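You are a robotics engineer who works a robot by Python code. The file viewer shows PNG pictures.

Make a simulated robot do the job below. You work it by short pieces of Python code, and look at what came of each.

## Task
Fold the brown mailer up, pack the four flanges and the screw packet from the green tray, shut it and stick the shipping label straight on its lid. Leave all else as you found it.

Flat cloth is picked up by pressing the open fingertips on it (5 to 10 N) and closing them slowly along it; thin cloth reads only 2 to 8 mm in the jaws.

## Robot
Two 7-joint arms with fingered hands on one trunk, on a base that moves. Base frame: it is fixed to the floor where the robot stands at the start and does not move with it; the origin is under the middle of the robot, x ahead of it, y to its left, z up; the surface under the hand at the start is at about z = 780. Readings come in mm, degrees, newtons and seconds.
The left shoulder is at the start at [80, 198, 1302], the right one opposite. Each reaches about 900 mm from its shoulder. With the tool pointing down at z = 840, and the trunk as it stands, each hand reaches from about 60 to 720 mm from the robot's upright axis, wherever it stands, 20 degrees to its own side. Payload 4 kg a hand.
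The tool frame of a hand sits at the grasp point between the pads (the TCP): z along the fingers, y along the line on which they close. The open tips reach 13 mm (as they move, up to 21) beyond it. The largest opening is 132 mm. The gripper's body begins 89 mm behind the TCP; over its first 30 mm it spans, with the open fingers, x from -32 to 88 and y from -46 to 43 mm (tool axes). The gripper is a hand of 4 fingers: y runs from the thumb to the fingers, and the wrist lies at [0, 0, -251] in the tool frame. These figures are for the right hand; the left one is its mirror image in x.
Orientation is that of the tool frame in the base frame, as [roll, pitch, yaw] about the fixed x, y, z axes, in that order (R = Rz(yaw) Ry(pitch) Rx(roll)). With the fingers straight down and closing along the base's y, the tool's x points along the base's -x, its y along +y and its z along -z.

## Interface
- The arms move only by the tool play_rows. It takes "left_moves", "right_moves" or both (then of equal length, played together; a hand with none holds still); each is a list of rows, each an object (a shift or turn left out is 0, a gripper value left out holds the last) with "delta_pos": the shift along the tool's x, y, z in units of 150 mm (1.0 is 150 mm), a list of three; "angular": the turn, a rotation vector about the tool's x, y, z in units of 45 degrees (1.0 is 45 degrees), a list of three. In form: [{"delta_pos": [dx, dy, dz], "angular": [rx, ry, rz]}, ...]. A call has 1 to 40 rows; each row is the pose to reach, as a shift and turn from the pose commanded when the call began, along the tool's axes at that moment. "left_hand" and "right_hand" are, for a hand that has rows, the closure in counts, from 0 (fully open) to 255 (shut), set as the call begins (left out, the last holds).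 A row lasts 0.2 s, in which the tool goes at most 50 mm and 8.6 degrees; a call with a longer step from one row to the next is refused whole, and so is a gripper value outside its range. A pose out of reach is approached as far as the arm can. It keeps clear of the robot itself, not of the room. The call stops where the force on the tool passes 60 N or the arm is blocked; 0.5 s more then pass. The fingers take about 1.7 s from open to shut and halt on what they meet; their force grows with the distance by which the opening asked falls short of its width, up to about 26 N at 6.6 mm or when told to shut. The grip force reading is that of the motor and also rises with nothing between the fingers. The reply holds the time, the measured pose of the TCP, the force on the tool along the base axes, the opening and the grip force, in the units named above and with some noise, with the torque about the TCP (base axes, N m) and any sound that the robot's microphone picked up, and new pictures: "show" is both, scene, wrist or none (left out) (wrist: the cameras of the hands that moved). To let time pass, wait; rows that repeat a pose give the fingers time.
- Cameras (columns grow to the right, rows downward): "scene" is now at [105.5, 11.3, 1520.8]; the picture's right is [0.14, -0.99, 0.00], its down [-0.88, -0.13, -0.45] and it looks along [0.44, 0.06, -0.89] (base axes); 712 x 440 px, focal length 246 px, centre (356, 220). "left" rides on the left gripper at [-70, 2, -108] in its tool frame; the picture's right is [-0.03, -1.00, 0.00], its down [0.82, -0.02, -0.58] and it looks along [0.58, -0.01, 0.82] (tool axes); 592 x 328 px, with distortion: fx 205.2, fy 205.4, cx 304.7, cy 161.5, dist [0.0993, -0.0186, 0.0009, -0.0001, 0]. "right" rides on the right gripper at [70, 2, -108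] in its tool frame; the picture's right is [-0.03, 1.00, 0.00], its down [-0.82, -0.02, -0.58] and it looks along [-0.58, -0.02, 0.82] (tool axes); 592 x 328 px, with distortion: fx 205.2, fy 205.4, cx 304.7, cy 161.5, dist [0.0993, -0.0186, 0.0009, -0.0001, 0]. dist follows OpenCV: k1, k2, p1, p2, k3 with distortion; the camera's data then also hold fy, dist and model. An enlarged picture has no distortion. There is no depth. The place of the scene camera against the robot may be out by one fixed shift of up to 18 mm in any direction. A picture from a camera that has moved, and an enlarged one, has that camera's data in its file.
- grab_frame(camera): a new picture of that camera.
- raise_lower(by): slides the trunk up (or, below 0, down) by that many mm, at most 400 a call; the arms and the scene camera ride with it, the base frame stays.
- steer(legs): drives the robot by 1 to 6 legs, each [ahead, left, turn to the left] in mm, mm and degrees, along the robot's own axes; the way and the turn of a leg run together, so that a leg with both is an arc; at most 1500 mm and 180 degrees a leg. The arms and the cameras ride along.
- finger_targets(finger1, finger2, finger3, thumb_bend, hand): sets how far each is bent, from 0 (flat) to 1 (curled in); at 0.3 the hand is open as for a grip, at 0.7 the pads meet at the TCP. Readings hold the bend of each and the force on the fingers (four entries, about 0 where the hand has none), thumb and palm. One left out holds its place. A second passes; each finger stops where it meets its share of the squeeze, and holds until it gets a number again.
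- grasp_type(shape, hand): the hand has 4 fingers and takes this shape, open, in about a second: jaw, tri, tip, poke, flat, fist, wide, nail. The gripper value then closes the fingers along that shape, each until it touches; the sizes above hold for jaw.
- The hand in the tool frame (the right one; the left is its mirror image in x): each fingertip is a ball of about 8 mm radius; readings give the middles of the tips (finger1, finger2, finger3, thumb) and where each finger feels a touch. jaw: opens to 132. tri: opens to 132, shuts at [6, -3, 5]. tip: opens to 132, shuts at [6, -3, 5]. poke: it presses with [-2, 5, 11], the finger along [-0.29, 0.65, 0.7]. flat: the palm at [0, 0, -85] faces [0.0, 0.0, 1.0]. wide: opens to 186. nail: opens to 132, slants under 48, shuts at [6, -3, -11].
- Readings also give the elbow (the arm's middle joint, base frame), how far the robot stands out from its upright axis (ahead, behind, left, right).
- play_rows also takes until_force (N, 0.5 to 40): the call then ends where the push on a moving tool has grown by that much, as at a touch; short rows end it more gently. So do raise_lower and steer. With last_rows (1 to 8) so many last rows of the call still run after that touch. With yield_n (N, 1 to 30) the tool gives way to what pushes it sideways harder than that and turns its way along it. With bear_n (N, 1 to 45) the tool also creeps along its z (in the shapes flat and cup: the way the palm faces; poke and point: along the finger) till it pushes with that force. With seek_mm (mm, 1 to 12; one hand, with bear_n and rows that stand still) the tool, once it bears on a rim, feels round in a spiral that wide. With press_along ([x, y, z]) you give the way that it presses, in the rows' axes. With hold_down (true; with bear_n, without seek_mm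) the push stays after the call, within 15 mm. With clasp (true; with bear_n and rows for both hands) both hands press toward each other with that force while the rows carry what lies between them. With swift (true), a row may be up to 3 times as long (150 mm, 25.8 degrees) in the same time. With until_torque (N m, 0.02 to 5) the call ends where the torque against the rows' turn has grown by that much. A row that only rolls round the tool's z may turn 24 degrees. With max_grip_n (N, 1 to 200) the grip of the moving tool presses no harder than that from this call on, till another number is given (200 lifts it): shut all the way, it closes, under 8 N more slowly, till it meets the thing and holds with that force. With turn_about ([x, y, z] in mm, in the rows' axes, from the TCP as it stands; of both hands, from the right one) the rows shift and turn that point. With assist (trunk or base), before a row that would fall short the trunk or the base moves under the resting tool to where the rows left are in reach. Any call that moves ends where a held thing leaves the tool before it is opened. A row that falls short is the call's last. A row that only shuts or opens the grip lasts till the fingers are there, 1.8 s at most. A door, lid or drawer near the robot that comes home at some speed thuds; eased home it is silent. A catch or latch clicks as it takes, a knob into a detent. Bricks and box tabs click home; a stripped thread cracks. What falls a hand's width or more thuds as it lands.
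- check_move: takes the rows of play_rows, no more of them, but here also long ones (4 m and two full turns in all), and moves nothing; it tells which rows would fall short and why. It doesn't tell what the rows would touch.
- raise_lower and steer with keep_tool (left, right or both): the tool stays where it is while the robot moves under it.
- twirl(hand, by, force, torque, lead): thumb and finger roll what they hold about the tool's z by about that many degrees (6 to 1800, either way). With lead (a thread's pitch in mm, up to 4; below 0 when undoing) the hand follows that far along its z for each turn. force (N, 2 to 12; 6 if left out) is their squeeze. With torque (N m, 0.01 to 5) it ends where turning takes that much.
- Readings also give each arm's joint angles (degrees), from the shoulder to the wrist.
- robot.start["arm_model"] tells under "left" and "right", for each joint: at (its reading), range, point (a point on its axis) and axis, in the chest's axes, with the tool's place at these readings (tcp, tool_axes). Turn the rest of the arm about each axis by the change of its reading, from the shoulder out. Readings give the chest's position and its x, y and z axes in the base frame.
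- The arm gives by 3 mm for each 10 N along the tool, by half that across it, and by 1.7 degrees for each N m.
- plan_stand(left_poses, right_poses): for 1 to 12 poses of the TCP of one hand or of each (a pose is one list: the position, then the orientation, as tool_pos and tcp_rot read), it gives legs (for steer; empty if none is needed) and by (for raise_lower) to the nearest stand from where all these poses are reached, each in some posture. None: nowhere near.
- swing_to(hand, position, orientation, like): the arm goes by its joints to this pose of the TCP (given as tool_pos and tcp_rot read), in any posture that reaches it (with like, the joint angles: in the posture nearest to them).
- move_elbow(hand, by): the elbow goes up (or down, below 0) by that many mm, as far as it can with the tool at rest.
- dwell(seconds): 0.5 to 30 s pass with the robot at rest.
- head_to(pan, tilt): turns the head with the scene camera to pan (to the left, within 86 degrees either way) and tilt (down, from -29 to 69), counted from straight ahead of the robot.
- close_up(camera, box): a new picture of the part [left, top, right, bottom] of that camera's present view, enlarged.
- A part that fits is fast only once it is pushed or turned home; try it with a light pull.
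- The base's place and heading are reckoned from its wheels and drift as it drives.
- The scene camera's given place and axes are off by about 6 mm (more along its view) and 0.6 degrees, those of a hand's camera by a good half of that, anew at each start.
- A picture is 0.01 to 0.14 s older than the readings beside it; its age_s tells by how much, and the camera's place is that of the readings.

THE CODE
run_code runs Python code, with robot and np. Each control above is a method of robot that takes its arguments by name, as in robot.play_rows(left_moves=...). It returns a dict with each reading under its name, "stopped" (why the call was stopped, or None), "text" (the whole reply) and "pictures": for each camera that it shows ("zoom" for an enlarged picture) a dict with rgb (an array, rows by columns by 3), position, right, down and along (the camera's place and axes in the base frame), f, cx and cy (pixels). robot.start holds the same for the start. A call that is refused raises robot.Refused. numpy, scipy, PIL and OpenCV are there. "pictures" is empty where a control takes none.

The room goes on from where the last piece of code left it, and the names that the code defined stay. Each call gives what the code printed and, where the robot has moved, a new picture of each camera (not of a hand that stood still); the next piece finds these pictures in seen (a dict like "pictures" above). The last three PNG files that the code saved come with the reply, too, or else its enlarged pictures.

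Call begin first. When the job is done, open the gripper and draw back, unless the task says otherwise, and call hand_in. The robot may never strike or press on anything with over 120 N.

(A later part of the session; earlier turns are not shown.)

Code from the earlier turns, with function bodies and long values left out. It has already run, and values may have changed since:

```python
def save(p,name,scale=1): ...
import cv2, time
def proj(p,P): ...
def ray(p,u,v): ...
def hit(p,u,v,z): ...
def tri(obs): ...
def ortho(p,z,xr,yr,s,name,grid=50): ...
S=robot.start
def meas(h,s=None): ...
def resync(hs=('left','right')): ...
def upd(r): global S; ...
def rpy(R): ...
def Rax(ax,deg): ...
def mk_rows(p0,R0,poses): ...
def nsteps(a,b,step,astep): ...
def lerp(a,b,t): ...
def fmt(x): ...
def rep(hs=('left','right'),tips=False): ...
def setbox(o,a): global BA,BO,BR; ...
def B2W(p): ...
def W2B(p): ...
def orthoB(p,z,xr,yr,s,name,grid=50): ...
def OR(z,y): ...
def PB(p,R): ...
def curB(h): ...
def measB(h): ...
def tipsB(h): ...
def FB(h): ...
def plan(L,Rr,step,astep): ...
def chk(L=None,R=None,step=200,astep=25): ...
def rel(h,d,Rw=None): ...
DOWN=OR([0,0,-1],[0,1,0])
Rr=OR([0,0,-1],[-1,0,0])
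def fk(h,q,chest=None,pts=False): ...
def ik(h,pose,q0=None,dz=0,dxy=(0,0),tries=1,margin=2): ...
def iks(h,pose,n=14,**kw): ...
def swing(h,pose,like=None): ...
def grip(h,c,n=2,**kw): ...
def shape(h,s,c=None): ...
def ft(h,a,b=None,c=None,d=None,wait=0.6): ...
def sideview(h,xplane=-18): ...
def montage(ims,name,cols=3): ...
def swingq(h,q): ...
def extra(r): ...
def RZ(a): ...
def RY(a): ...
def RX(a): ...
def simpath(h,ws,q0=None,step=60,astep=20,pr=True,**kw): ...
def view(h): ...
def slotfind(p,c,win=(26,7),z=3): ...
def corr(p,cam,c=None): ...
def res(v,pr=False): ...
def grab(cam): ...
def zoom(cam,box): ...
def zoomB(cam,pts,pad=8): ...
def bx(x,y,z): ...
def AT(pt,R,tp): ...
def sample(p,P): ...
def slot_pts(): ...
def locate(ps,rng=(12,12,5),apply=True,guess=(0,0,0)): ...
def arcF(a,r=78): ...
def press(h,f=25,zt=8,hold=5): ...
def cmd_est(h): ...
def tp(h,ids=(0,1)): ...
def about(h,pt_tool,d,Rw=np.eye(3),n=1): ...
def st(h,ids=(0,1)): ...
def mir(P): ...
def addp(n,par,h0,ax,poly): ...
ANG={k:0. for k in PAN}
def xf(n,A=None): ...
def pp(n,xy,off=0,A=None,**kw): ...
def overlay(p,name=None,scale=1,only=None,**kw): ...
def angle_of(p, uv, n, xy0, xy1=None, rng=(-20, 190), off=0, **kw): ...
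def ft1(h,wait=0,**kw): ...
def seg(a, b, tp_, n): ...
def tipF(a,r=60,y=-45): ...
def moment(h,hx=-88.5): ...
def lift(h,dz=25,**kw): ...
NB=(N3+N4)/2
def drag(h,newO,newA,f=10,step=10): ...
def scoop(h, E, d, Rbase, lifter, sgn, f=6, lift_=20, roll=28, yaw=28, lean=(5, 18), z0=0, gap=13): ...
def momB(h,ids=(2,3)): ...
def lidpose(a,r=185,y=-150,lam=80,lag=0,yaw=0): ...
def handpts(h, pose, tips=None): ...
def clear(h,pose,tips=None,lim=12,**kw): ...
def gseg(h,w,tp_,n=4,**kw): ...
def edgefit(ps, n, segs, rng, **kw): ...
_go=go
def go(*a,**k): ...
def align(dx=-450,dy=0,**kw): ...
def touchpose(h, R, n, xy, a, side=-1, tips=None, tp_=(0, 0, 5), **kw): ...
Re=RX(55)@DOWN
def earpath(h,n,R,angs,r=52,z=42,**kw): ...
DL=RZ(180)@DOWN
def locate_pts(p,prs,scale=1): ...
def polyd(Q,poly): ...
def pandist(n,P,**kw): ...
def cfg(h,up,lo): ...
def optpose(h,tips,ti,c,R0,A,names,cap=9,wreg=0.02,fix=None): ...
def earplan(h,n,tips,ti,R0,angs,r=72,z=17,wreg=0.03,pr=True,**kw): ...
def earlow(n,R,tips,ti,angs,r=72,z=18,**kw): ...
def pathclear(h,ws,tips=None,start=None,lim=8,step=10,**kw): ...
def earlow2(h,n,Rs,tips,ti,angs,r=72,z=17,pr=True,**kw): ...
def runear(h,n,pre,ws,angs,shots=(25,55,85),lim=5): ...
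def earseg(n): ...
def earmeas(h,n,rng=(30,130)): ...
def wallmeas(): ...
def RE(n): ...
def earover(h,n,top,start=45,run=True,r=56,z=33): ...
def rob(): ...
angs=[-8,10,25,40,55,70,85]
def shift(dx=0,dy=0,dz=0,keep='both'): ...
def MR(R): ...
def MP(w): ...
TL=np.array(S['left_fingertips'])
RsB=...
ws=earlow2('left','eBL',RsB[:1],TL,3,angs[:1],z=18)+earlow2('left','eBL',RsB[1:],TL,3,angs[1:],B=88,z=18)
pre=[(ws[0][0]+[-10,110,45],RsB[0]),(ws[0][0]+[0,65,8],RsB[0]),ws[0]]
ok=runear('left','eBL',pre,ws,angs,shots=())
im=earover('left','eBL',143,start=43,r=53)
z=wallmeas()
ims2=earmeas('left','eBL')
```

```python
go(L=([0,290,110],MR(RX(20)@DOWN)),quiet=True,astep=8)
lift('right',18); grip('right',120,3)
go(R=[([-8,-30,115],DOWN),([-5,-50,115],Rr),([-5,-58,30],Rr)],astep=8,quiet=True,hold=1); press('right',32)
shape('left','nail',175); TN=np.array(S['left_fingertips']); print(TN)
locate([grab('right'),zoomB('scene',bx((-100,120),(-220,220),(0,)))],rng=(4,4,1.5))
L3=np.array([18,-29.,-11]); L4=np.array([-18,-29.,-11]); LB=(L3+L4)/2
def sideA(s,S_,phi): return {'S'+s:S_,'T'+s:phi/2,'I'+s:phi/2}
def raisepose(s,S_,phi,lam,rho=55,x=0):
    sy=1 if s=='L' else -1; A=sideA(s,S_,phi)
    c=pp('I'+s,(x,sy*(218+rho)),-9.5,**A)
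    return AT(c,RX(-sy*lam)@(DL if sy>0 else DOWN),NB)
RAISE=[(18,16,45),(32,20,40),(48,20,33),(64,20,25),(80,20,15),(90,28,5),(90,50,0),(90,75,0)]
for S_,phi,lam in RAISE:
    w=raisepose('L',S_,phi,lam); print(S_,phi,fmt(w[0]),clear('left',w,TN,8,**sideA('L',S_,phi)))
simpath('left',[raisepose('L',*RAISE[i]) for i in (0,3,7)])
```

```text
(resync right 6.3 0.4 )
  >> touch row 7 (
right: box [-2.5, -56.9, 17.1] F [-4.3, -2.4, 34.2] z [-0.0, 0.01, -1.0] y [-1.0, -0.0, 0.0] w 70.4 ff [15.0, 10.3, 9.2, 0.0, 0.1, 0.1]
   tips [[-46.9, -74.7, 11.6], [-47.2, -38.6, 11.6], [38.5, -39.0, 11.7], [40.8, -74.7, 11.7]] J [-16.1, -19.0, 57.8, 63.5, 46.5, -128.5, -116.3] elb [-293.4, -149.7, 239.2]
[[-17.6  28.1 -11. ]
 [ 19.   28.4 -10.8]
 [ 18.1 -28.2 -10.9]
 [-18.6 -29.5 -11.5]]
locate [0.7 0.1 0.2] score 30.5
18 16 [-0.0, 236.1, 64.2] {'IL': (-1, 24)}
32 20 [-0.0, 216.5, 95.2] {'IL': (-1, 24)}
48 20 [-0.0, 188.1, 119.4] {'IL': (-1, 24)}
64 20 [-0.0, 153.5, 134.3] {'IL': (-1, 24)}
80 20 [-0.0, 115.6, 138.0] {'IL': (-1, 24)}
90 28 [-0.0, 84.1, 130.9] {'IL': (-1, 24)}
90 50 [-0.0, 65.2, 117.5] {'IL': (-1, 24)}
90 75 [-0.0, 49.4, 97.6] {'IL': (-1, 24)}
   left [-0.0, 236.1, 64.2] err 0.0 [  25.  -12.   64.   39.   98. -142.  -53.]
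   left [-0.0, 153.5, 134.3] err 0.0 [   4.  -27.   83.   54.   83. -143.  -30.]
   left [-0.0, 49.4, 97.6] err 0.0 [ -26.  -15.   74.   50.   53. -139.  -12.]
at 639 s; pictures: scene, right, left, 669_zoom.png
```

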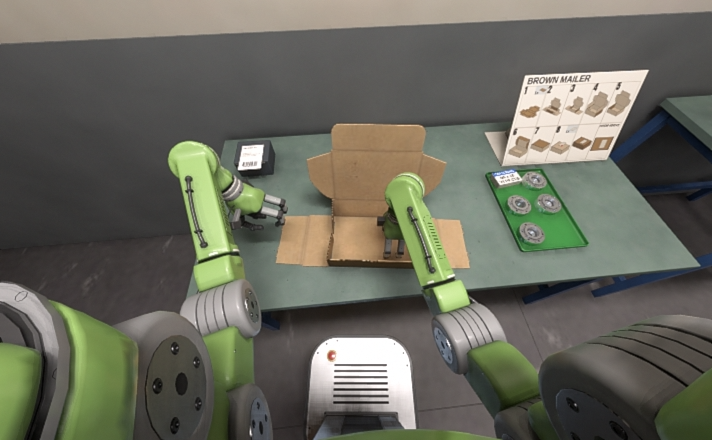

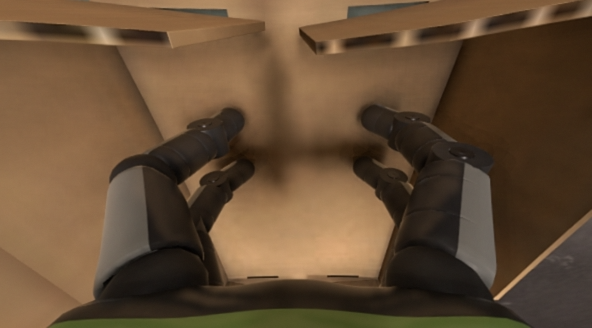

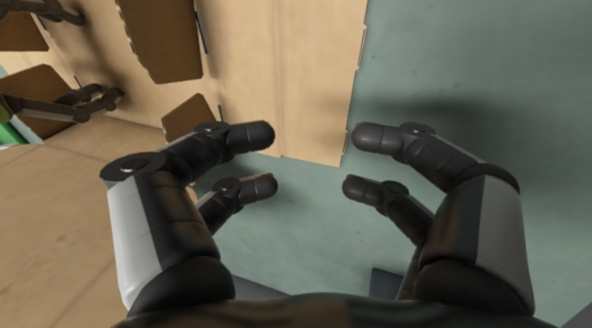

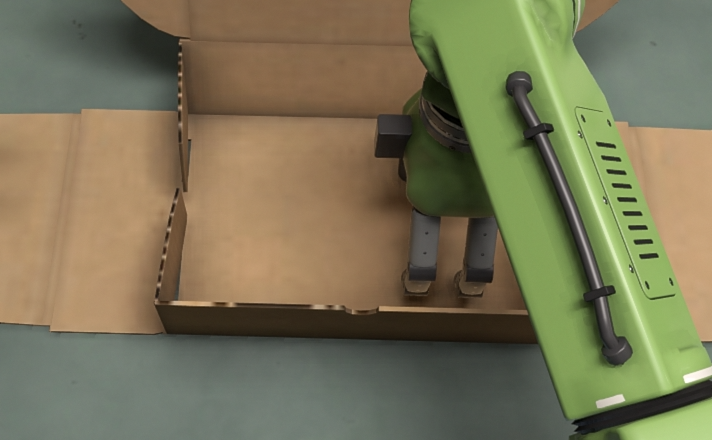

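```python
def hh(pl,pr,tl=None,tr=None):
    A,ra=handpts('left',pl,tl); B,rb=handpts('right',pr,tr)
    return round(float((np.linalg.norm(A[:,None]-B[None],axis=2)-ra[:,None]-rb[None]).min()))
RAISE=[(18,16,45),(32,20,42),(48,20,38),(64,20,33),(80,20,28),(90,28,28),(90,48,32),(90,68,36)]
for S_,phi,lam in RAISE:
    w=raisepose('L',S_,phi,lam); print(S_,phi,fmt(w[0]),clear('left',w,TN,8,**sideA('L',S_,phi)),hh(w,measB('right')))
O=scoop('left',(17,294),(0,-1,0),DL,L3,+1,f=5,lift_=21)
save(zoom('left',[200,60,440,260]),'a.png',1.3)
```

```text
18 16 [-0.0, 236.1, 64.2] {'IL': (-1, 24)} 211
32 20 [-0.0, 216.8, 96.2] {'IL': (-1, 24)} 188
48 20 [-0.0, 188.8, 122.0] {'IL': (-1, 24)} 158
64 20 [-0.0, 154.1, 138.6] {'IL': (-1, 24)} 122
80 20 [-0.0, 115.7, 145.0] {'IL': (-1, 24)} 84
90 28 [-0.0, 83.2, 143.2] {'IL': (-1, 24)} 53
90 48 [-0.0, 65.4, 135.8] {'IL': (-1, 24)} 38
90 68 [-0.0, 52.0, 122.9] {'IL': (0, 24)} 24
  >> touch row 7 (
     tips [[-23.7, 252.8, 13.8], [11.9, 249.0, 14.5], [17.4, 305.0, 8.7], [-19.0, 310.1, 9.1]] F [0.6, -0.3, 0.5] other [-7.6, -0.4, 32.9]
  >> touch row 7 (
     tips [[-23.8, 247.2, 14.7], [11.8, 243.4, 15.4], [17.2, 300.9, 9.1], [-19.1, 304.4, 10.0]] F [-0.4, 2.7, 1.3] other [-4.9, -1.0, 32.1]
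     tips [[-24.1, 246.7, 14.7], [11.5, 242.9, 15.3], [17.3, 300.6, 9.7], [-19.4, 303.9, 10.1]] F [1.2, 3.0, 1.2] other [-5.1, -1.8, 32.9]
     tips [[1.0, 237.1, 24.8], [31.0, 249.2, 41.3], [17.9, 300.4, 28.0], [-12.9, 292.2, 10.7]] F [-1.2, 0.8, 0.2] other [-5.0, -1.0, 33.5]
at 649 s; pictures: scene, left, a.png
```

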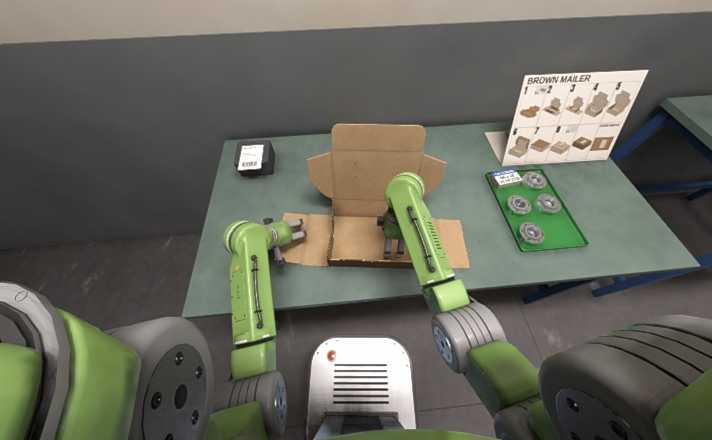

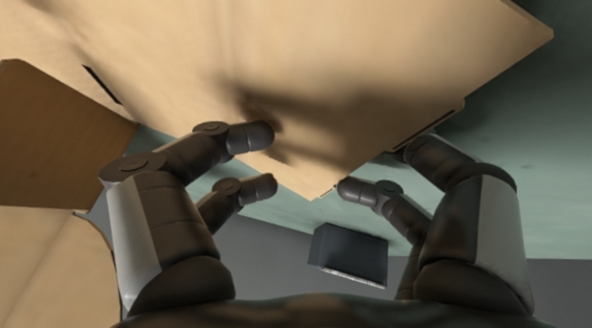

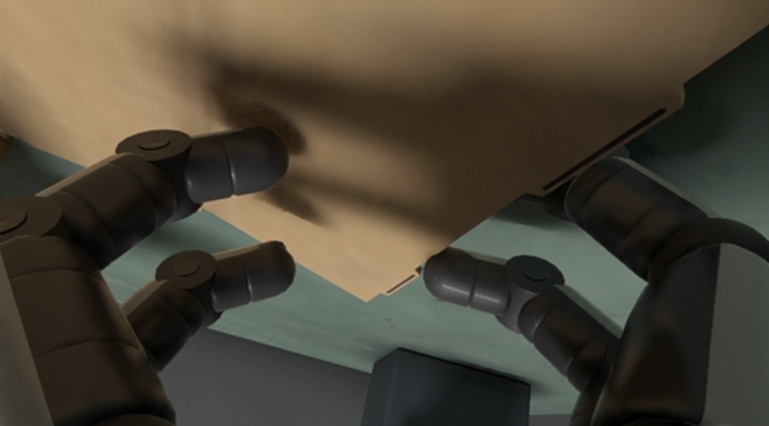

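```python
def getunder(h,O,d,wedge):
    d=np.array(d,float); w0=curB(h); c=w0[0]+w0[1]@wedge
    w1=AT(c+d*5+[0,0,5],O(28,20,34),wedge); w2=AT(c+d*9+[0,0,16],O(36,10,28),wedge); w3=AT(c+d*16+[-2,0,34],O(42,2,15),wedge)
    for w in (w1,w2,w3):
        gseg(h,w,wedge,3); print('   ',[fmt(t) for t in tipsB(h)[2:]],fmt(FB(h)),S[h+'_finger forces'])
getunder('left',O,(0,-1,0),L4)
a_=grab('left'); ims=[a_]
for S_,phi,lam in RAISE[:3]:
    r=gseg('left',raisepose('L',S_,phi,lam),NB,4,hold=1); print(S_,fmt(FB('left')),S['left_finger forces'])
    ims.append(overlay(grab('left'),**sideA('L',S_,phi)))
montage(ims,'a.png',2)
```

```text
[[17.1, 300.5, 30.7], [-12.2, 285.9, 16.4]] [-0.2, -0.8, -0.6] [0.0, 0.0, 0.0, 0.1, 0.4, 0.0]
    [[20.7, 295.7, 31.7], [-12.7, 281.4, 26.3]] [0.3, 0.1, -0.3] [0.0, 0.0, 0.3, 0.0, 0.4, 0.0]
    [[20.4, 279.1, 45.8], [-15.0, 273.8, 46.1]] [0.8, 1.5, -0.8] [0.1, 0.0, 0.0, 0.0, 1.0, 0.0]
18 [0.5, 1.6, -0.7] [0.0, 0.0, 0.4, 0.0, 0.8, 0.0]
32 [1.6, 1.5, -1.3] [0.0, 0.0, 0.7, 0.0, 0.5, 0.0]
48 [0.1, 0.8, -0.2] [0.1, 0.0, 0.2, 0.1, 0.7, 0.0]
at 657 s; pictures: scene, left, a.png
```

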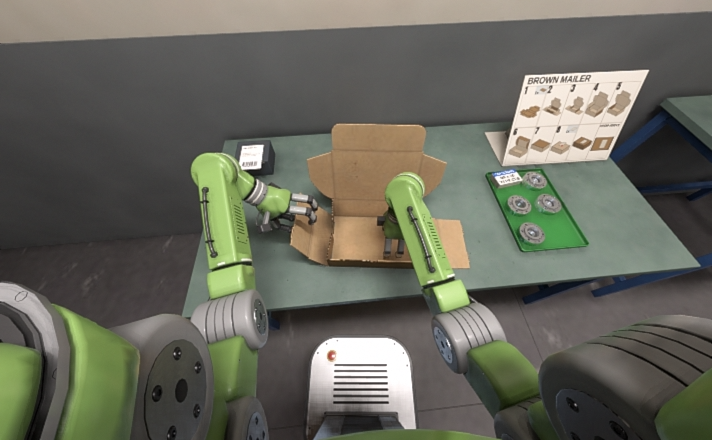

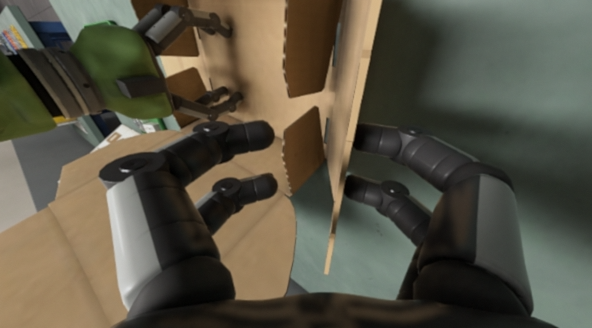

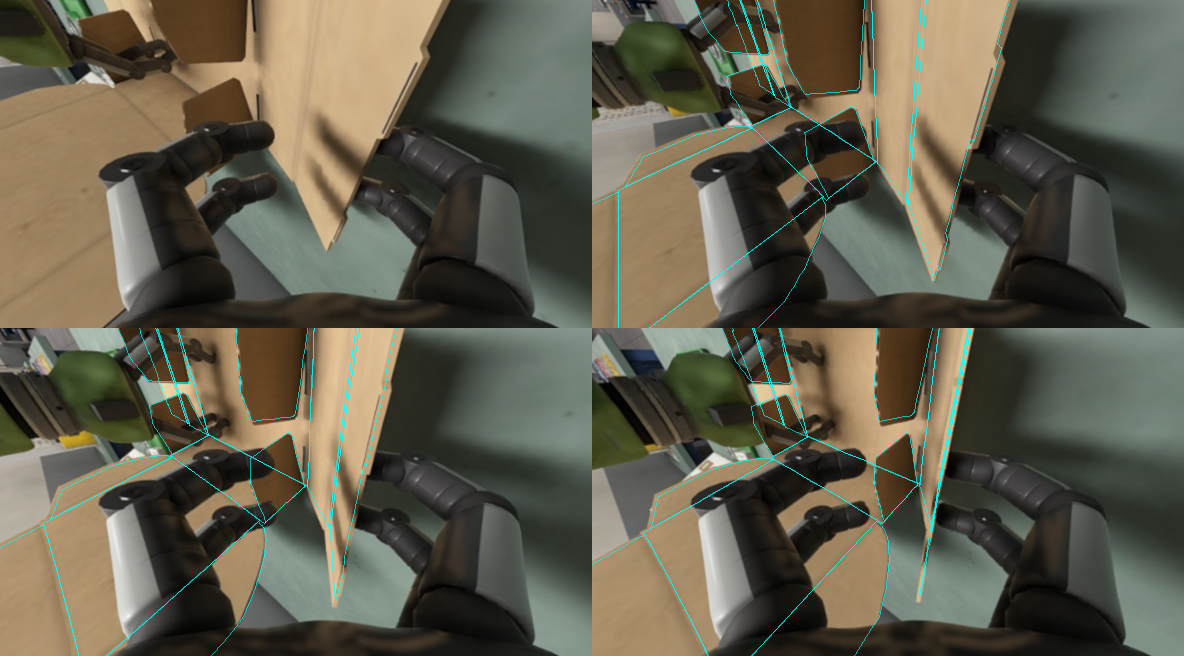

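```python
ims=[]
for S_,phi,lam in RAISE[3:]:
    r=gseg('left',raisepose('L',S_,phi,lam),NB,5,hold=1,until_force=7); print(S_,phi,fmt(FB('left')),S['left_finger forces'])
    if S_>70: ims.append(overlay(grab('left'),**sideA('L',S_,phi)))
    if r['stopped']: break
montage(ims,'a.png',2); save(zoomB('scene',bx((-100,100),(20,200),(0,140))),'b.png',1.4)
```

```text
64 20 [0.9, 1.6, -0.6] [0.0, 0.1, 0.1, 0.1, 1.0, 0.1]
80 20 [0.6, 0.8, 0.3] [0.0, 0.0, 0.0, 0.0, 0.9, 0.0]
90 28 [-0.3, 1.8, 0.0] [0.1, 0.0, 0.3, 0.1, 1.4, 0.0]
90 48 [-0.0, 2.2, 1.1] [0.0, 0.0, 0.1, 0.1, 2.3, 0.0]
90 68 [0.0, 2.0, 2.3] [0.0, 0.0, 2.3, 0.0, 0.3, 0.0]
at 666 s; pictures: scene, left, a.png, b.png
```

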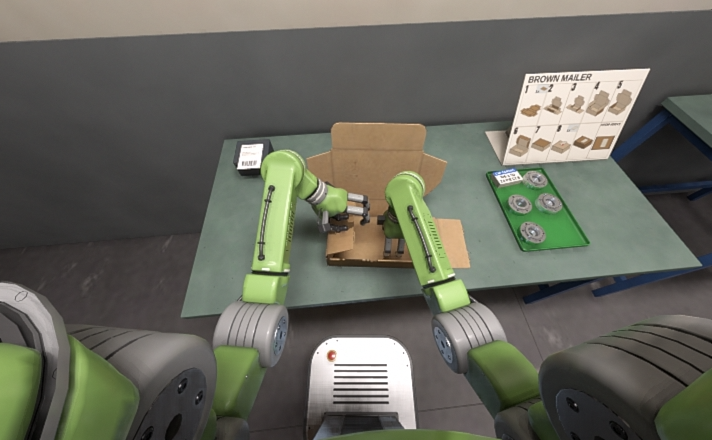

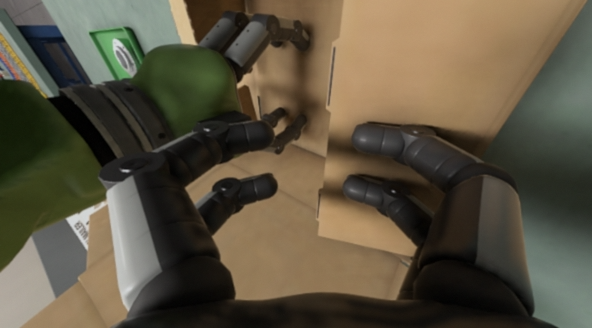

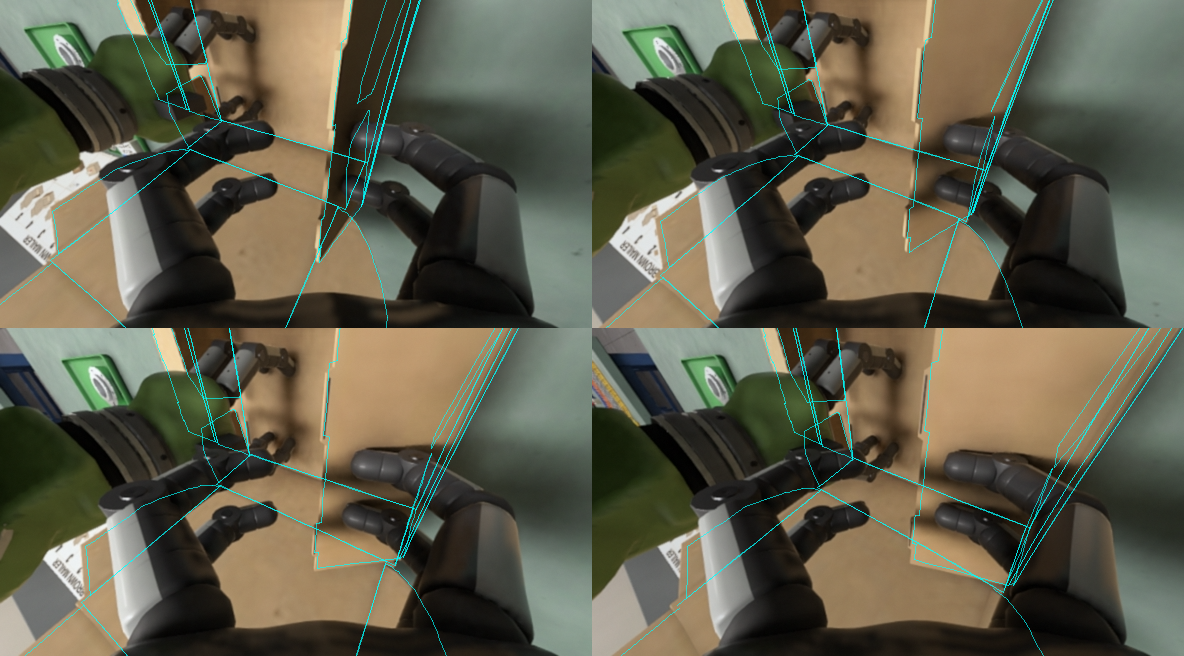

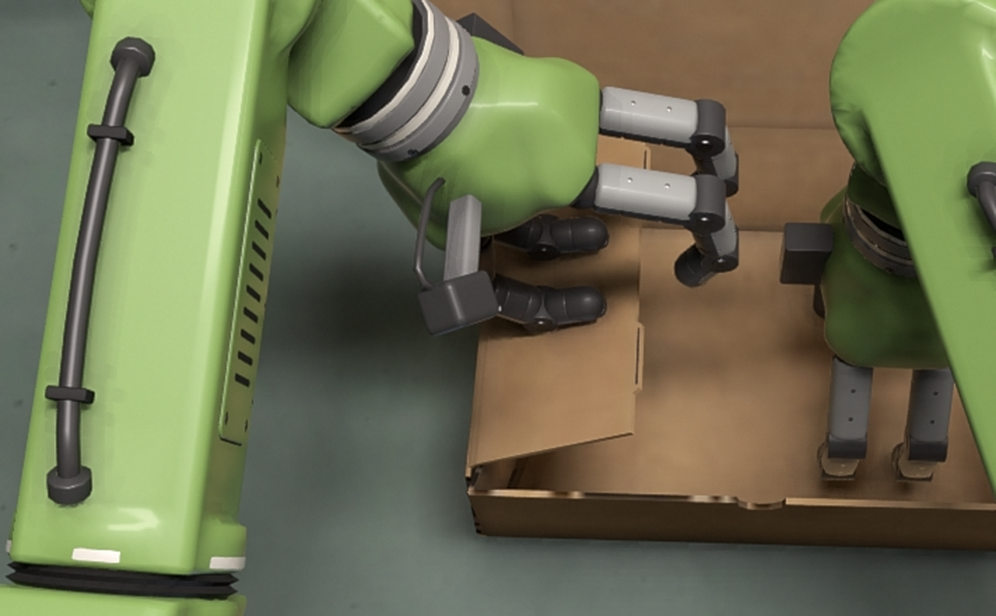

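```python
def sidefit(ps,s,Sr=(40,92),Pr=(0,150)):
    sy=1 if s=='L' else -1; G=[]
    for p in ps:
        g=cv2.GaussianBlur(p['rgb'].astype(np.float32),(0,0),1.5); m=np.sqrt((cv2.Sobel(g,-1,1,0)**2+cv2.Sobel(g,-1,0,1)**2).sum(2)); G.append(cv2.GaussianBlur(m,(0,0),1.5))
    segs=[('I'+s,(-83.5,294*sy),(83.5,294*sy)),('I'+s,(-83.5,294*sy),(-86.5,218*sy)),('I'+s,(83.5,294*sy),(86.5,218*sy)),('S'+s,(-90,140*sy),(-90,211*sy)),('S'+s,(90,140*sy),(90,211*sy))]
    best=[]
    for a in np.arange(Sr[0],Sr[1],1.5):
        for f in np.arange(Pr[0],Pr[1],2.):
            A={**ANG,**sideA(s,a,f)}; P=B2W(np.concatenate([pp(k,np.linspace(x0,x1,12),0,A) for k,x0,x1 in segs])); sc=0
            for p,m in zip(ps,G):
                uv=np.nan_to_num(proj(p,P),nan=-9).astype(np.float32); sc+=np.sqrt(cv2.remap(m,uv[None,:,0],uv[None,:,1],cv2.INTER_LINEAR)).mean()
            best.append((sc,a,f))
    return max(best)[1:]
for S_,phi,lam in [(88,45,32),(75,30,30),(58,25,35),(45,25,40)]: gseg('left',raisepose('L',S_,phi,lam),NB,4)
print(S['left_finger forces'])
go(L=rel('left',[0,45,50]),quiet=True,hold=1)
z=zoomB('scene',bx((-100,100),(60,260),(0,150))); p=grab('left')
sa=sidefit([z,p],'L',Pr=(10,70)); print(sa); ANG.update(sideA('L',*sa)); wallmeas()
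montage([overlay(z),overlay(p)],'a.png',2)
def jawtips(h,g):
    m=1 if h=='right' else -1; return np.array([[18*m,g/2,5],[-18*m,g/2,5],[-18*m,-g/2,5],[18*m,-g/2,5]],float)
def rollpose(s,S_,phi,r1,r2,off=0):
    sy=1 if s=='L' else -1; h='left' if sy>0 else 'right'; A=sideA(s,S_,phi)
    if phi>150: A['T'+s]=min(90,phi/2); A['I'+s]=phi-A['T'+s]
    a=pp('S'+s,(0,sy*(133+r1)),-9.5-off,**A); b=pp('I'+s,(0,sy*(218+r2)),-9.5,**A)
    g=np.linalg.norm(b-a); y=(b-a)/g; z=np.cross([-sy*-1,0,0],y) if False else np.array([0,y[2]*-sy,-abs(y[1])])
    R=OR(z,y); return AT((a+b)/2,R,(0,0,5)),g
ROLL=[(60,36,42,50),(75,42,42,50),(88,55,42,52),(89,70,42,54),(89,85,42,55),(89,100,41,56),(89,115,39,56),(89,130,36,56),(89,143,33,56),(89,155,31,56),(89,165,30,55),(89,173,29,54),(90,180,28,52)]
for st_ in ROLL:
    w,g=rollpose('L',*st_); T=jawtips('left',g)
    print(st_,'g',round(g),'lean',round(np.degrees(np.arctan2(-w[1][1,2],-w[1][2,2]))),fmt(w[0]),clear('left',w,T,7,**sideA('L',*st_[:2])),hh(w,measB('right'),T))
```

```text
[0.0, 0.0, 0.0, 0.1, 0.0, 0.1]
(np.float64(62.5), np.float64(16.0))
B 76.5 F 83.5
(60, 36, 42, 50) g 95 lean 81 [0.0, 175.0, 80.7] {'IL': (-9, 1)} 157
(75, 42, 42, 50) g 94 lean 81 [0.0, 150.7, 86.9] {'SL': (0, 24), 'IL': (0, 0)} 133
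(88, 55, 42, 52) g 94 lean 60 [0.0, 124.9, 86.4] {'SL': (0, 24), 'IL': (0, 0)} 92
(89, 70, 42, 54) g 92 lean 50 [0.0, 117.3, 81.7] {'SL': (0, 24), 'IL': (-1, 0)} 80
(89, 85, 42, 55) g 88 lean 40 [0.0, 113.0, 75.5] {'SL': (0, 24), 'IL': (-1, 0)} 74
(89, 100, 41, 56) g 82 lean 31 [0.0, 110.5, 67.9] {'SL': (0, 24), 'IL': (-1, 0)} 69
(89, 115, 39, 56) g 75 lean 23 [0.0, 110.5, 59.5] {'SL': (0, 24), 'IL': (-1, 0)} 70
(89, 130, 36, 56) g 66 lean 15 [0.0, 112.4, 51.0] {'SL': (-1, 24), 'IL': (0, 0)} 70
(89, 143, 33, 56) g 58 lean 10 [0.0, 115.5, 44.0] {'SL': (-1, 24), 'IL': (0, 0)} 74
(89, 155, 31, 56) g 48 lean 4 [0.0, 119.3, 38.8] {'SL': (0, 24), 'IL': (0, 0)} 79
(89, 165, 30, 55) g 39 lean -1 [0.0, 123.3, 36.0] {'SL': (-1, 24), 'IL': (0, 0)} 79
(89, 173, 29, 54) g 32 lean -4 [0.0, 126.7, 34.3] {'eBL': (4, 12), 'eFL': (1, 0), 'SL': (0, 24), 'IL': (-1, 0)} 72
(90, 180, 28, 52) g 26 lean -3 [0.0, 129.5, 33.7] {'eBL': (-2, 12), 'eFL': (-5, 0), 'SL': (-1, 24), 'IL': (0, 0)} 76
at 672 s; pictures: scene, left, a.png
```

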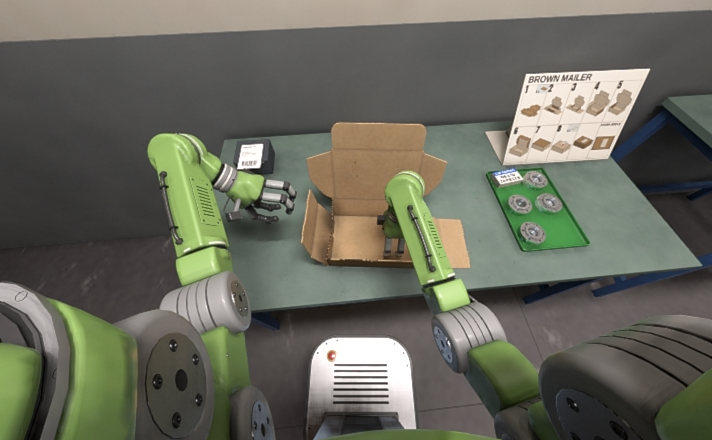

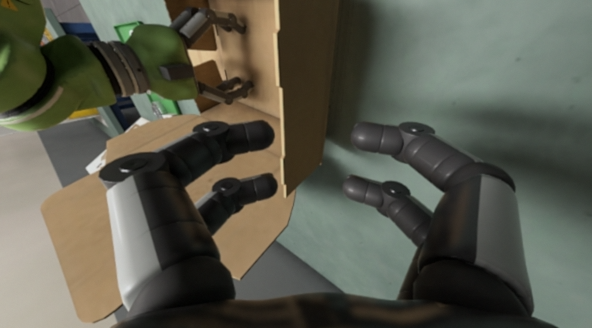

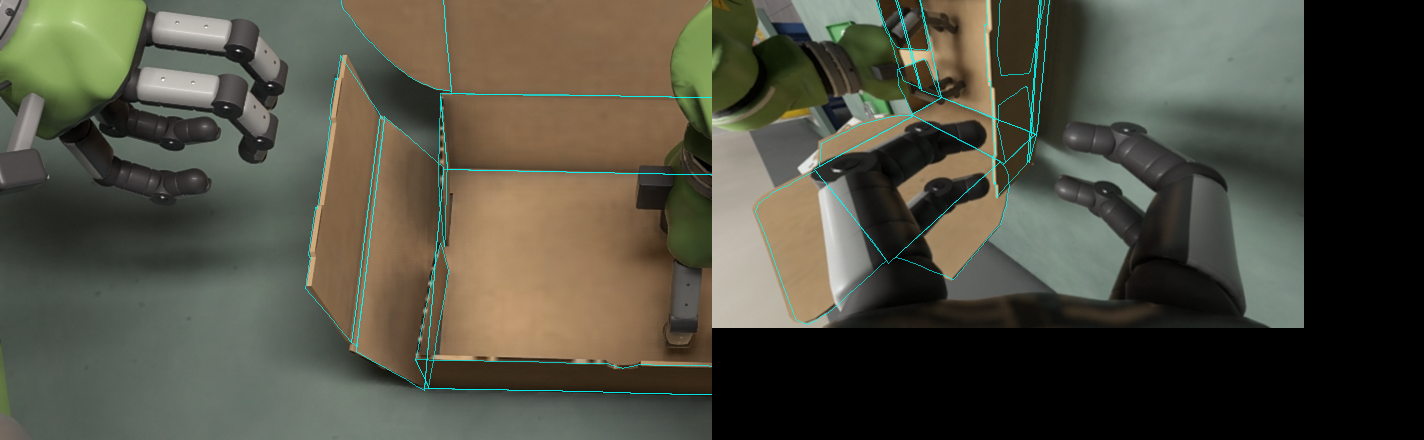

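```python
def g2c(g): return int(np.clip(round((148.5-g)*1.93),0,255))
def upperpose(s,S_,phi,lam,g,r2=52,off=0):
    sy=1 if s=='L' else -1; b=pp('I'+s,(0,sy*(218+r2)),-9.5-off,**sideA(s,S_,phi))
    return AT(b,RX(-sy*lam)@(DL if sy>0 else DOWN),(0,g/2,5))
def sidestart(h,s):
    k='L' if h=='left' else 'R'; sy=1 if s=='L' else -1
    shape(h,'jaw',g2c(94)); print(S[h+'_fingertips'])
    w=upperpose(s,62,16,60,94,off=12)
    pathclear(h,[(w[0]+[0,sy*25,25],w[1]),w]); go(**{k:[(w[0]+[0,sy*25,25],w[1]),w]},quiet=True,astep=8)
    r=go(**{k:[upperpose(s,a,f,60,94) for a,f in [(62,16),(75,20),(87,25),(89,40)]]},step=6,until_force=7,quiet=True); print(fmt(FB(h)),S[h+'_finger forces'])
    return not r['stopped']
def rollsteps(h,s,steps,lim=9,shots=True):
    ims=[]
    for st_ in steps:
        w,g=rollpose(s,*st_)
        r=gseg(h,w,(0,0,5),3,until_force=lim,step=6); 
        if not r['stopped']: grip(h,g2c(g),2)
        print(st_[:2],'g',round(g),'w',S[h+'_grip_width'],fmt(FB(h)),S[h+'_finger forces'],[fmt(t)[1:] for t in tipsB(h)[[0,3]]])
        ims.append(overlay(grab(h),only=['S'+s,'T'+s,'I'+s,'eB'+s,'eF'+s],**sideA(s,*st_[:2])))
        if r['stopped'] or np.linalg.norm(FB(h))>lim+3: break
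    montage(ims[-4:],'a.png',2)
if sidestart('left','L'): rollsteps('left','L',ROLL[2:7])
save(zoomB('scene',bx((-100,100),(20,200),(0,140))),'b.png',1.4)
```

```text
[[-18.0, 45.9, 4.9], [17.9, 46.2, 5.3], [18.2, -46.9, 6.1], [-18.0, -46.3, 5.4]]
  clearance: {}
[0.4, 1.0, 0.0] [0.0, 1.0, 0.1, 0.0, 0.0, 0.0]
(88, 55) g 94 w 77.3 [-0.8, 0.6, -0.1] [1.3, 0.0, 0.3, 0.1, 0.0, 0.0] [[97.5, 126.2], [143.3, 44.7]]
(89, 70) g 92 w 76.6 [-0.7, 2.8, 2.3] [0.3, 1.9, 0.3, 0.0, 0.3, 0.1] [[83.3, 114.2], [142.6, 43.7]]
(89, 85) g 88 w 72.4 [-0.1, 1.5, 1.5] [1.4, 0.7, 0.0, 0.1, 0.1, 0.1] [[76.6, 102.6], [143.0, 45.2]]
(89, 100) g 82 w 65.5 [0.9, 2.2, 2.5] [1.3, 1.1, 1.3, 0.1, 0.3, 0.0] [[73.6, 85.4], [144.0, 43.9]]
  >> stopped in row 3 (left hand): the held thing left the tool; the commanded pose is now the measured one | 
Traceback (most recent call last):
  File "code81", line 23, in <module>
    if sidestart('left','L'): rollsteps('left','L',ROLL[2:7])
                              ~~~~~~~~~^^^^^^^^^^^^^^^^^^^^^^
  File "code81", line 17, in rollsteps
    r=gseg(h,w,(0,0,5),3,until_force=lim,step=6);
  File "code46", line 4, in gseg
    return go(**{'L' if h=='left' else 'R':seg(curB(h),w,np.array(tp_,float),n)},**kw)
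  File "code51", line 6, in go
    if r['stopped'] and 'as much as was asked' not in r['stopped']: raise RuntimeError(r['stopped'])
                                                                    ^^^^^^^^^^^^^^^^^^^^^^^^^^^^^^^^
RuntimeError: stopped in row 3 (left hand): the held thing left the tool; the commanded pose is now the measured one
at 692 s; pictures: scene, left
```

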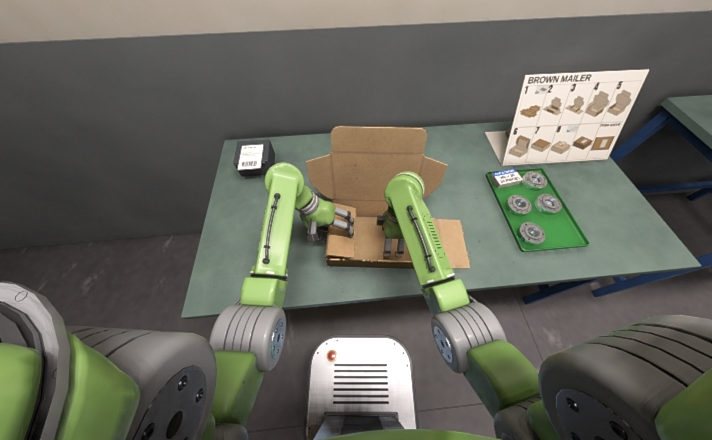

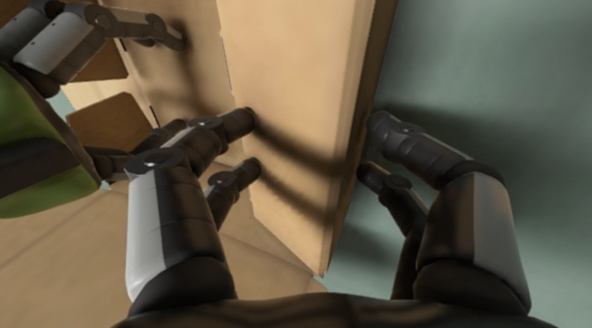

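```python
def go(*a,**k):
    r=_go(*a,**k)
    if r['stopped'] and 'as much as was asked' not in r['stopped'] and 'held thing left' not in r['stopped']: raise RuntimeError(r['stopped'])
    if 'out of reach' in extra(r): raise RuntimeError('out of reach')
    return r
def rollsteps(h,s,steps,lim=9):
    ims=[]
    for st_ in steps:
        w,g=rollpose(s,*st_)
        r=gseg(h,w,(0,0,5),3,until_force=lim,step=6)
        if r['stopped'] and 'held thing' in r['stopped']: r=gseg(h,w,(0,0,5),2,until_force=lim,step=6)
        if not r['stopped']: grip(h,g2c(g),2)
        print(st_[:2],'g',round(g),'w',S[h+'_grip_width'],fmt(FB(h)),S[h+'_finger forces'],[fmt(t)[1:] for t in tipsB(h)[[0,3]]])
        ims.append(overlay(grab(h),only=['S'+s,'T'+s,'I'+s,'eB'+s,'eF'+s],**sideA(s,*st_[:2])))
        if r['stopped'] or np.linalg.norm(FB(h))>lim+3: break
    montage(ims[-4:],'a.png',2)
rep(['left'],True); wallmeas()
rollsteps('left','L',ROLL[6:10]); wallmeas()
save(zoomB('scene',bx((-100,100),(20,200),(0,140))),'b.png',1.4)
```

```text
left: box [-1.5, 109.9, 61.4] F [0.4, -1.0, 2.5] z [-0.0, -0.39, -0.92] y [-0.0, -0.92, 0.39] w 66.1 ff [0.5, 1.2, 0.0, 0.0, 0.0, 0.0]
   tips [[-19.6, 70.3, 73.4], [16.0, 69.4, 73.0], [15.9, 145.6, 40.4], [-19.8, 145.6, 41.5]] J [-3.2, -27.0, 74.4, 54.1, 67.1, -124.4, -40.2] elb [-306.1, 215.1, 269.6]
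B 79.0 F 83.5
(89, 115) g 75 w 55.6 [-0.0, 2.4, 0.9] [0.7, 0.8, 1.1, 0.1, 1.3, 0.0] [[78.2, 69.1], [144.0, 41.8]]
  >> stopped in row 3 (left hand): the held thing left the tool; the commanded pose is now the measured one | 
(89, 130) g 66 w 47.2 [-0.3, 3.3, 0.3] [0.7, 1.0, 2.3, 0.1, 1.7, 0.1] [[83.8, 54.5], [143.5, 37.0]]
  >> stopped in row 3 (left hand): the held thing left the tool; the commanded pose is now the measured one | 
(89, 143) g 58 w 37.9 [-0.0, 2.4, 1.5] [0.6, 0.6, 1.5, 0.0, 1.5, 0.0] [[93.7, 42.2], [143.3, 35.2]]
  >> stopped in row 3 (left hand): the held thing left the tool; the commanded pose is now the measured one | 
(89, 155) g 48 w 29.4 [0.3, 3.0, 0.2] [1.5, 1.5, 3.9, 0.1, 2.7, 0.1] [[101.5, 35.2], [141.6, 33.0]]
B 82.0 F 84.0
at 708 s; pictures: scene, left, a.png, b.png
```

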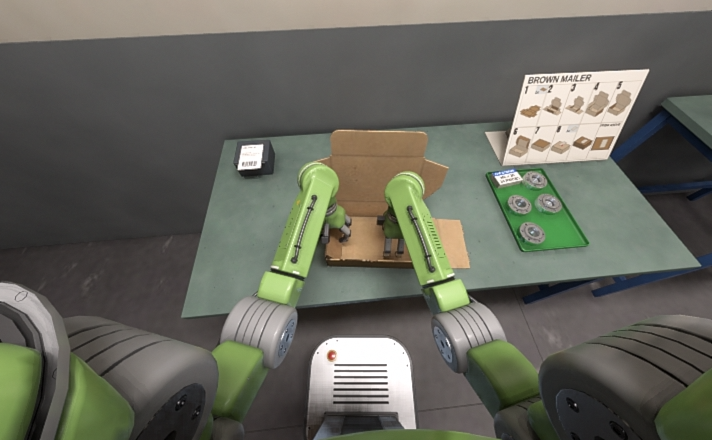

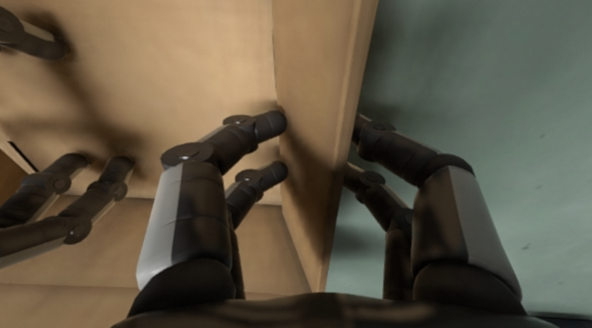

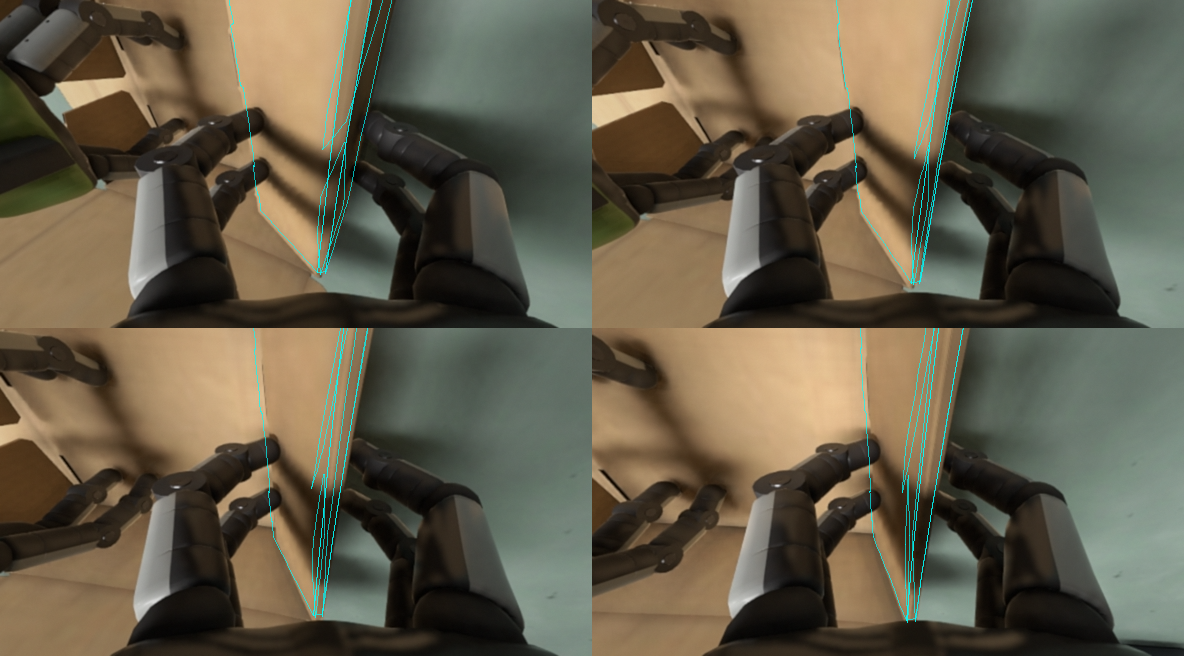

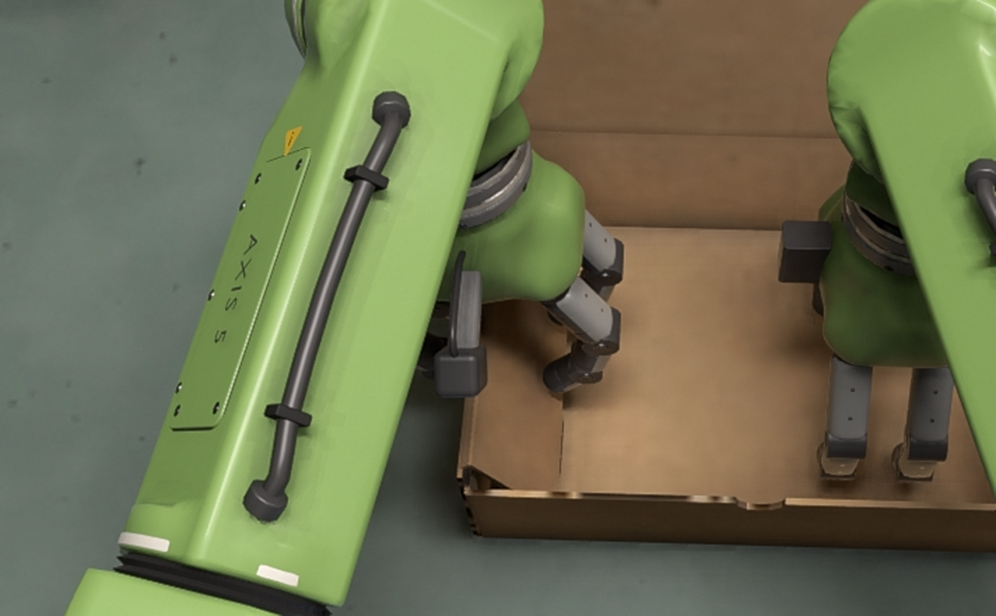

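```python
rollsteps('left','L',ROLL[10:],lim=12); wallmeas()
save(zoomB('scene',bx((-100,100),(60,200),(0,100))),'b.png',1.4); save(grab('right'),'c.png',2)
```

```text
>> stopped in row 3 (left hand): the held thing left the tool; the commanded pose is now the measured one | 
(89, 165) g 39 w 25.7 [1.3, 2.6, 0.7] [0.6, 0.7, 2.7, 0.0, 1.7, 0.0] [[108.9, 31.3], [142.3, 33.9]]
(89, 173) g 32 w 16.7 [0.5, 6.8, -0.1] [3.0, 3.0, 6.8, 0.0, 5.8, 0.0] [[120.6, 31.2], [141.0, 31.2]]
(90, 180) g 26 w 14.6 [-0.9, 4.8, 0.5] [15.0, 14.2, 17.2, 0.0, 16.3, 0.0] [[122.0, 28.8], [140.4, 30.5]]
B 83.0 F 84.5
at 716 s; pictures: scene, left, a.png, b.png, c.png
```

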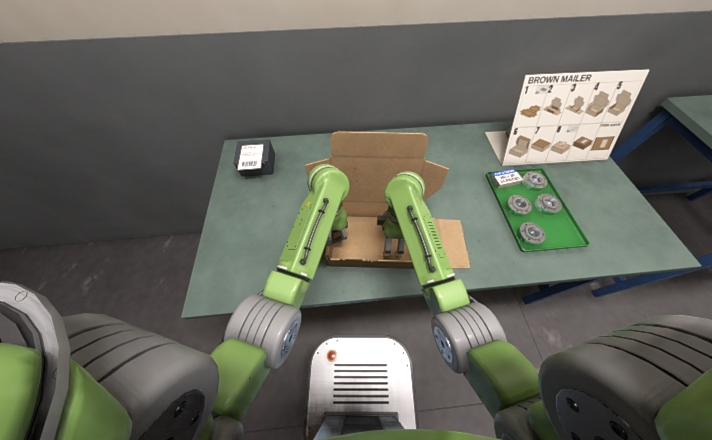

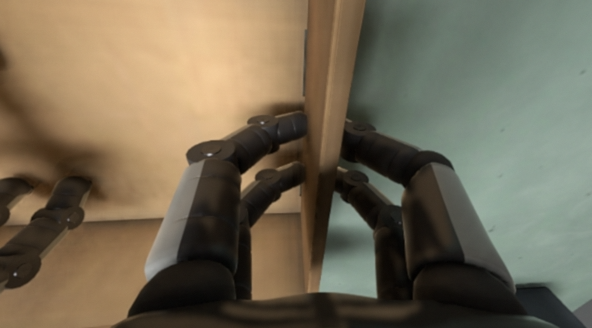

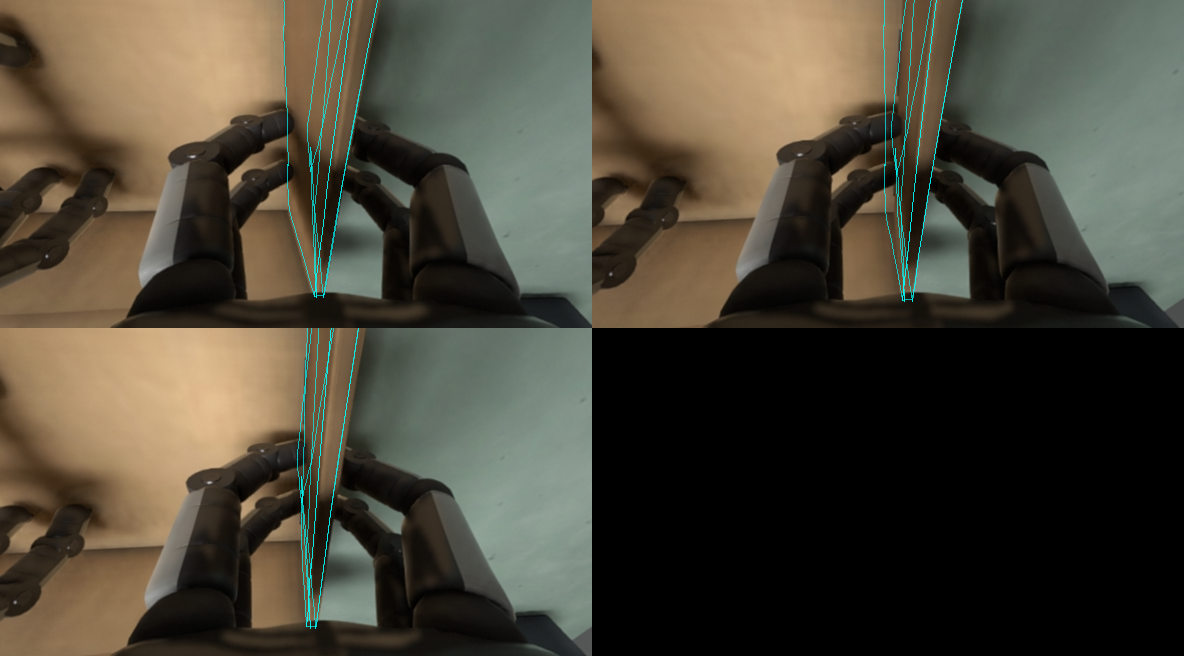

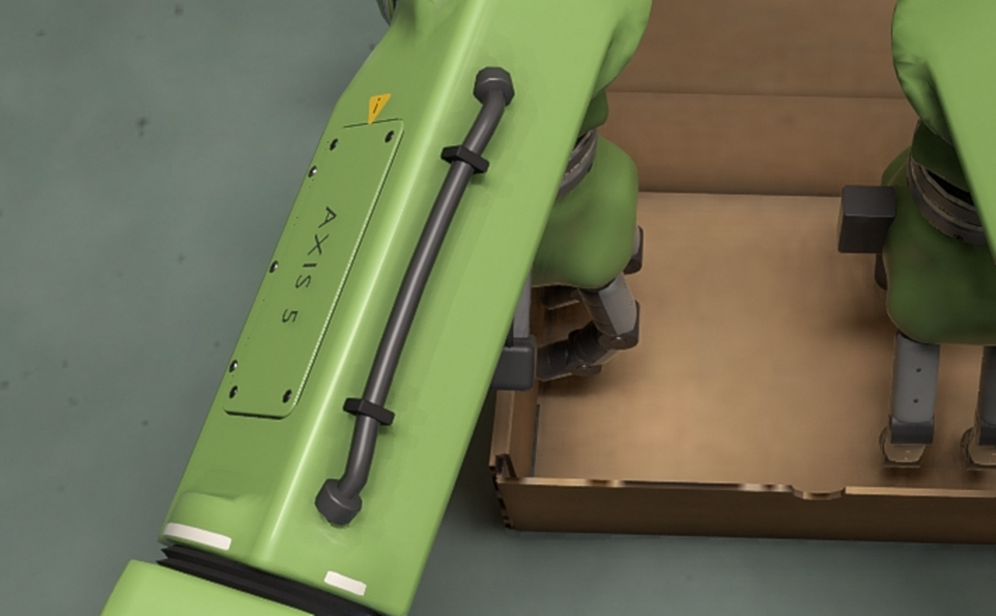

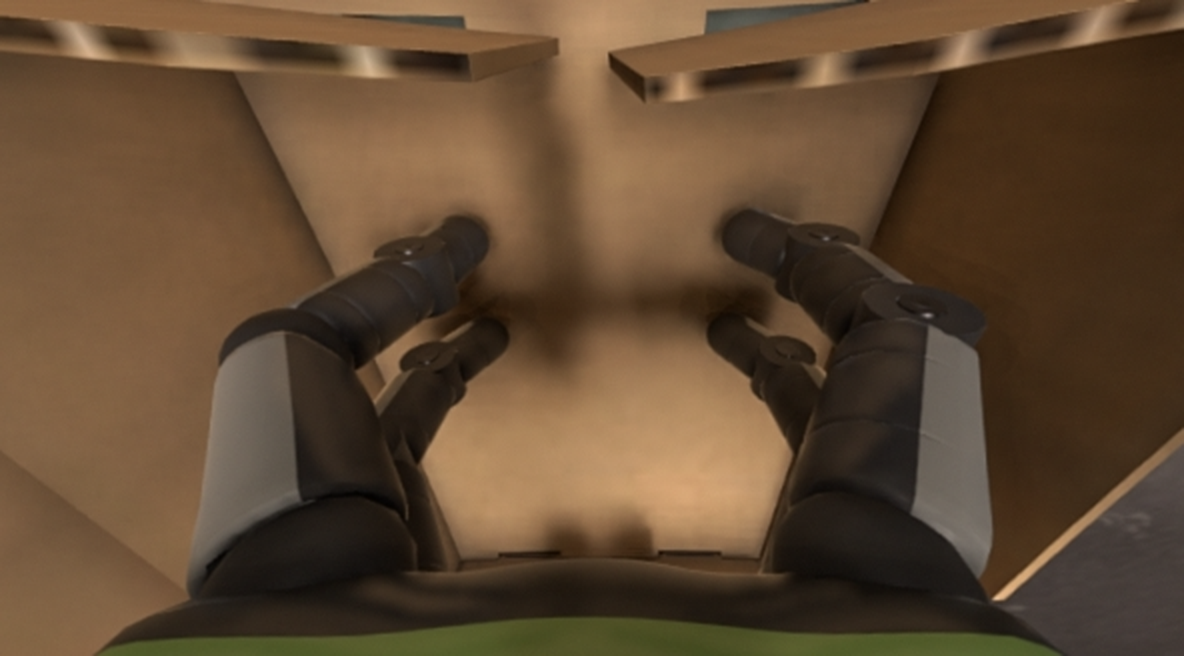

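```python
print(S['text'][-400:])
a=zoom('right',[220,255,390,300]); b=zoomB('scene',bx((-100,-20),(105,150),(0,90)),3); c=zoom('left',[260,0,380,110])
save(a,'a.png',1.7); montage([b,c],'b.png',2)
print(a['rgb'].shape)
overlay(a,'c.png',1.7,only=['SL','TL','IL','floor'],SL=90,TL=90,IL=90)
```

```text
-116.2]
right_elbow: [89.6, -137.3, 1018.5]
left joints allow a turn about the tool's z of: [150.0, -210.0]
trunk travel left (down, up): [-693.0, 147.0]
robot x, y, heading: [-94.3, 15.7, 7.9]
stands out: [520.0, 275.0, 286.0, 281.0]
chest position: [-91.9, 17.1, 1284.4]
chest axes: [[0.99, 0.141, 0.0011], [-0.141, 0.99, -0.001], [-0.0012, 0.0008, 1.0]]
head pan, tilt: [0.0, 60.1]
stops so far: 2
(328, 592, 3)
at 716 s; pictures: a.png, b.png, c.png
```

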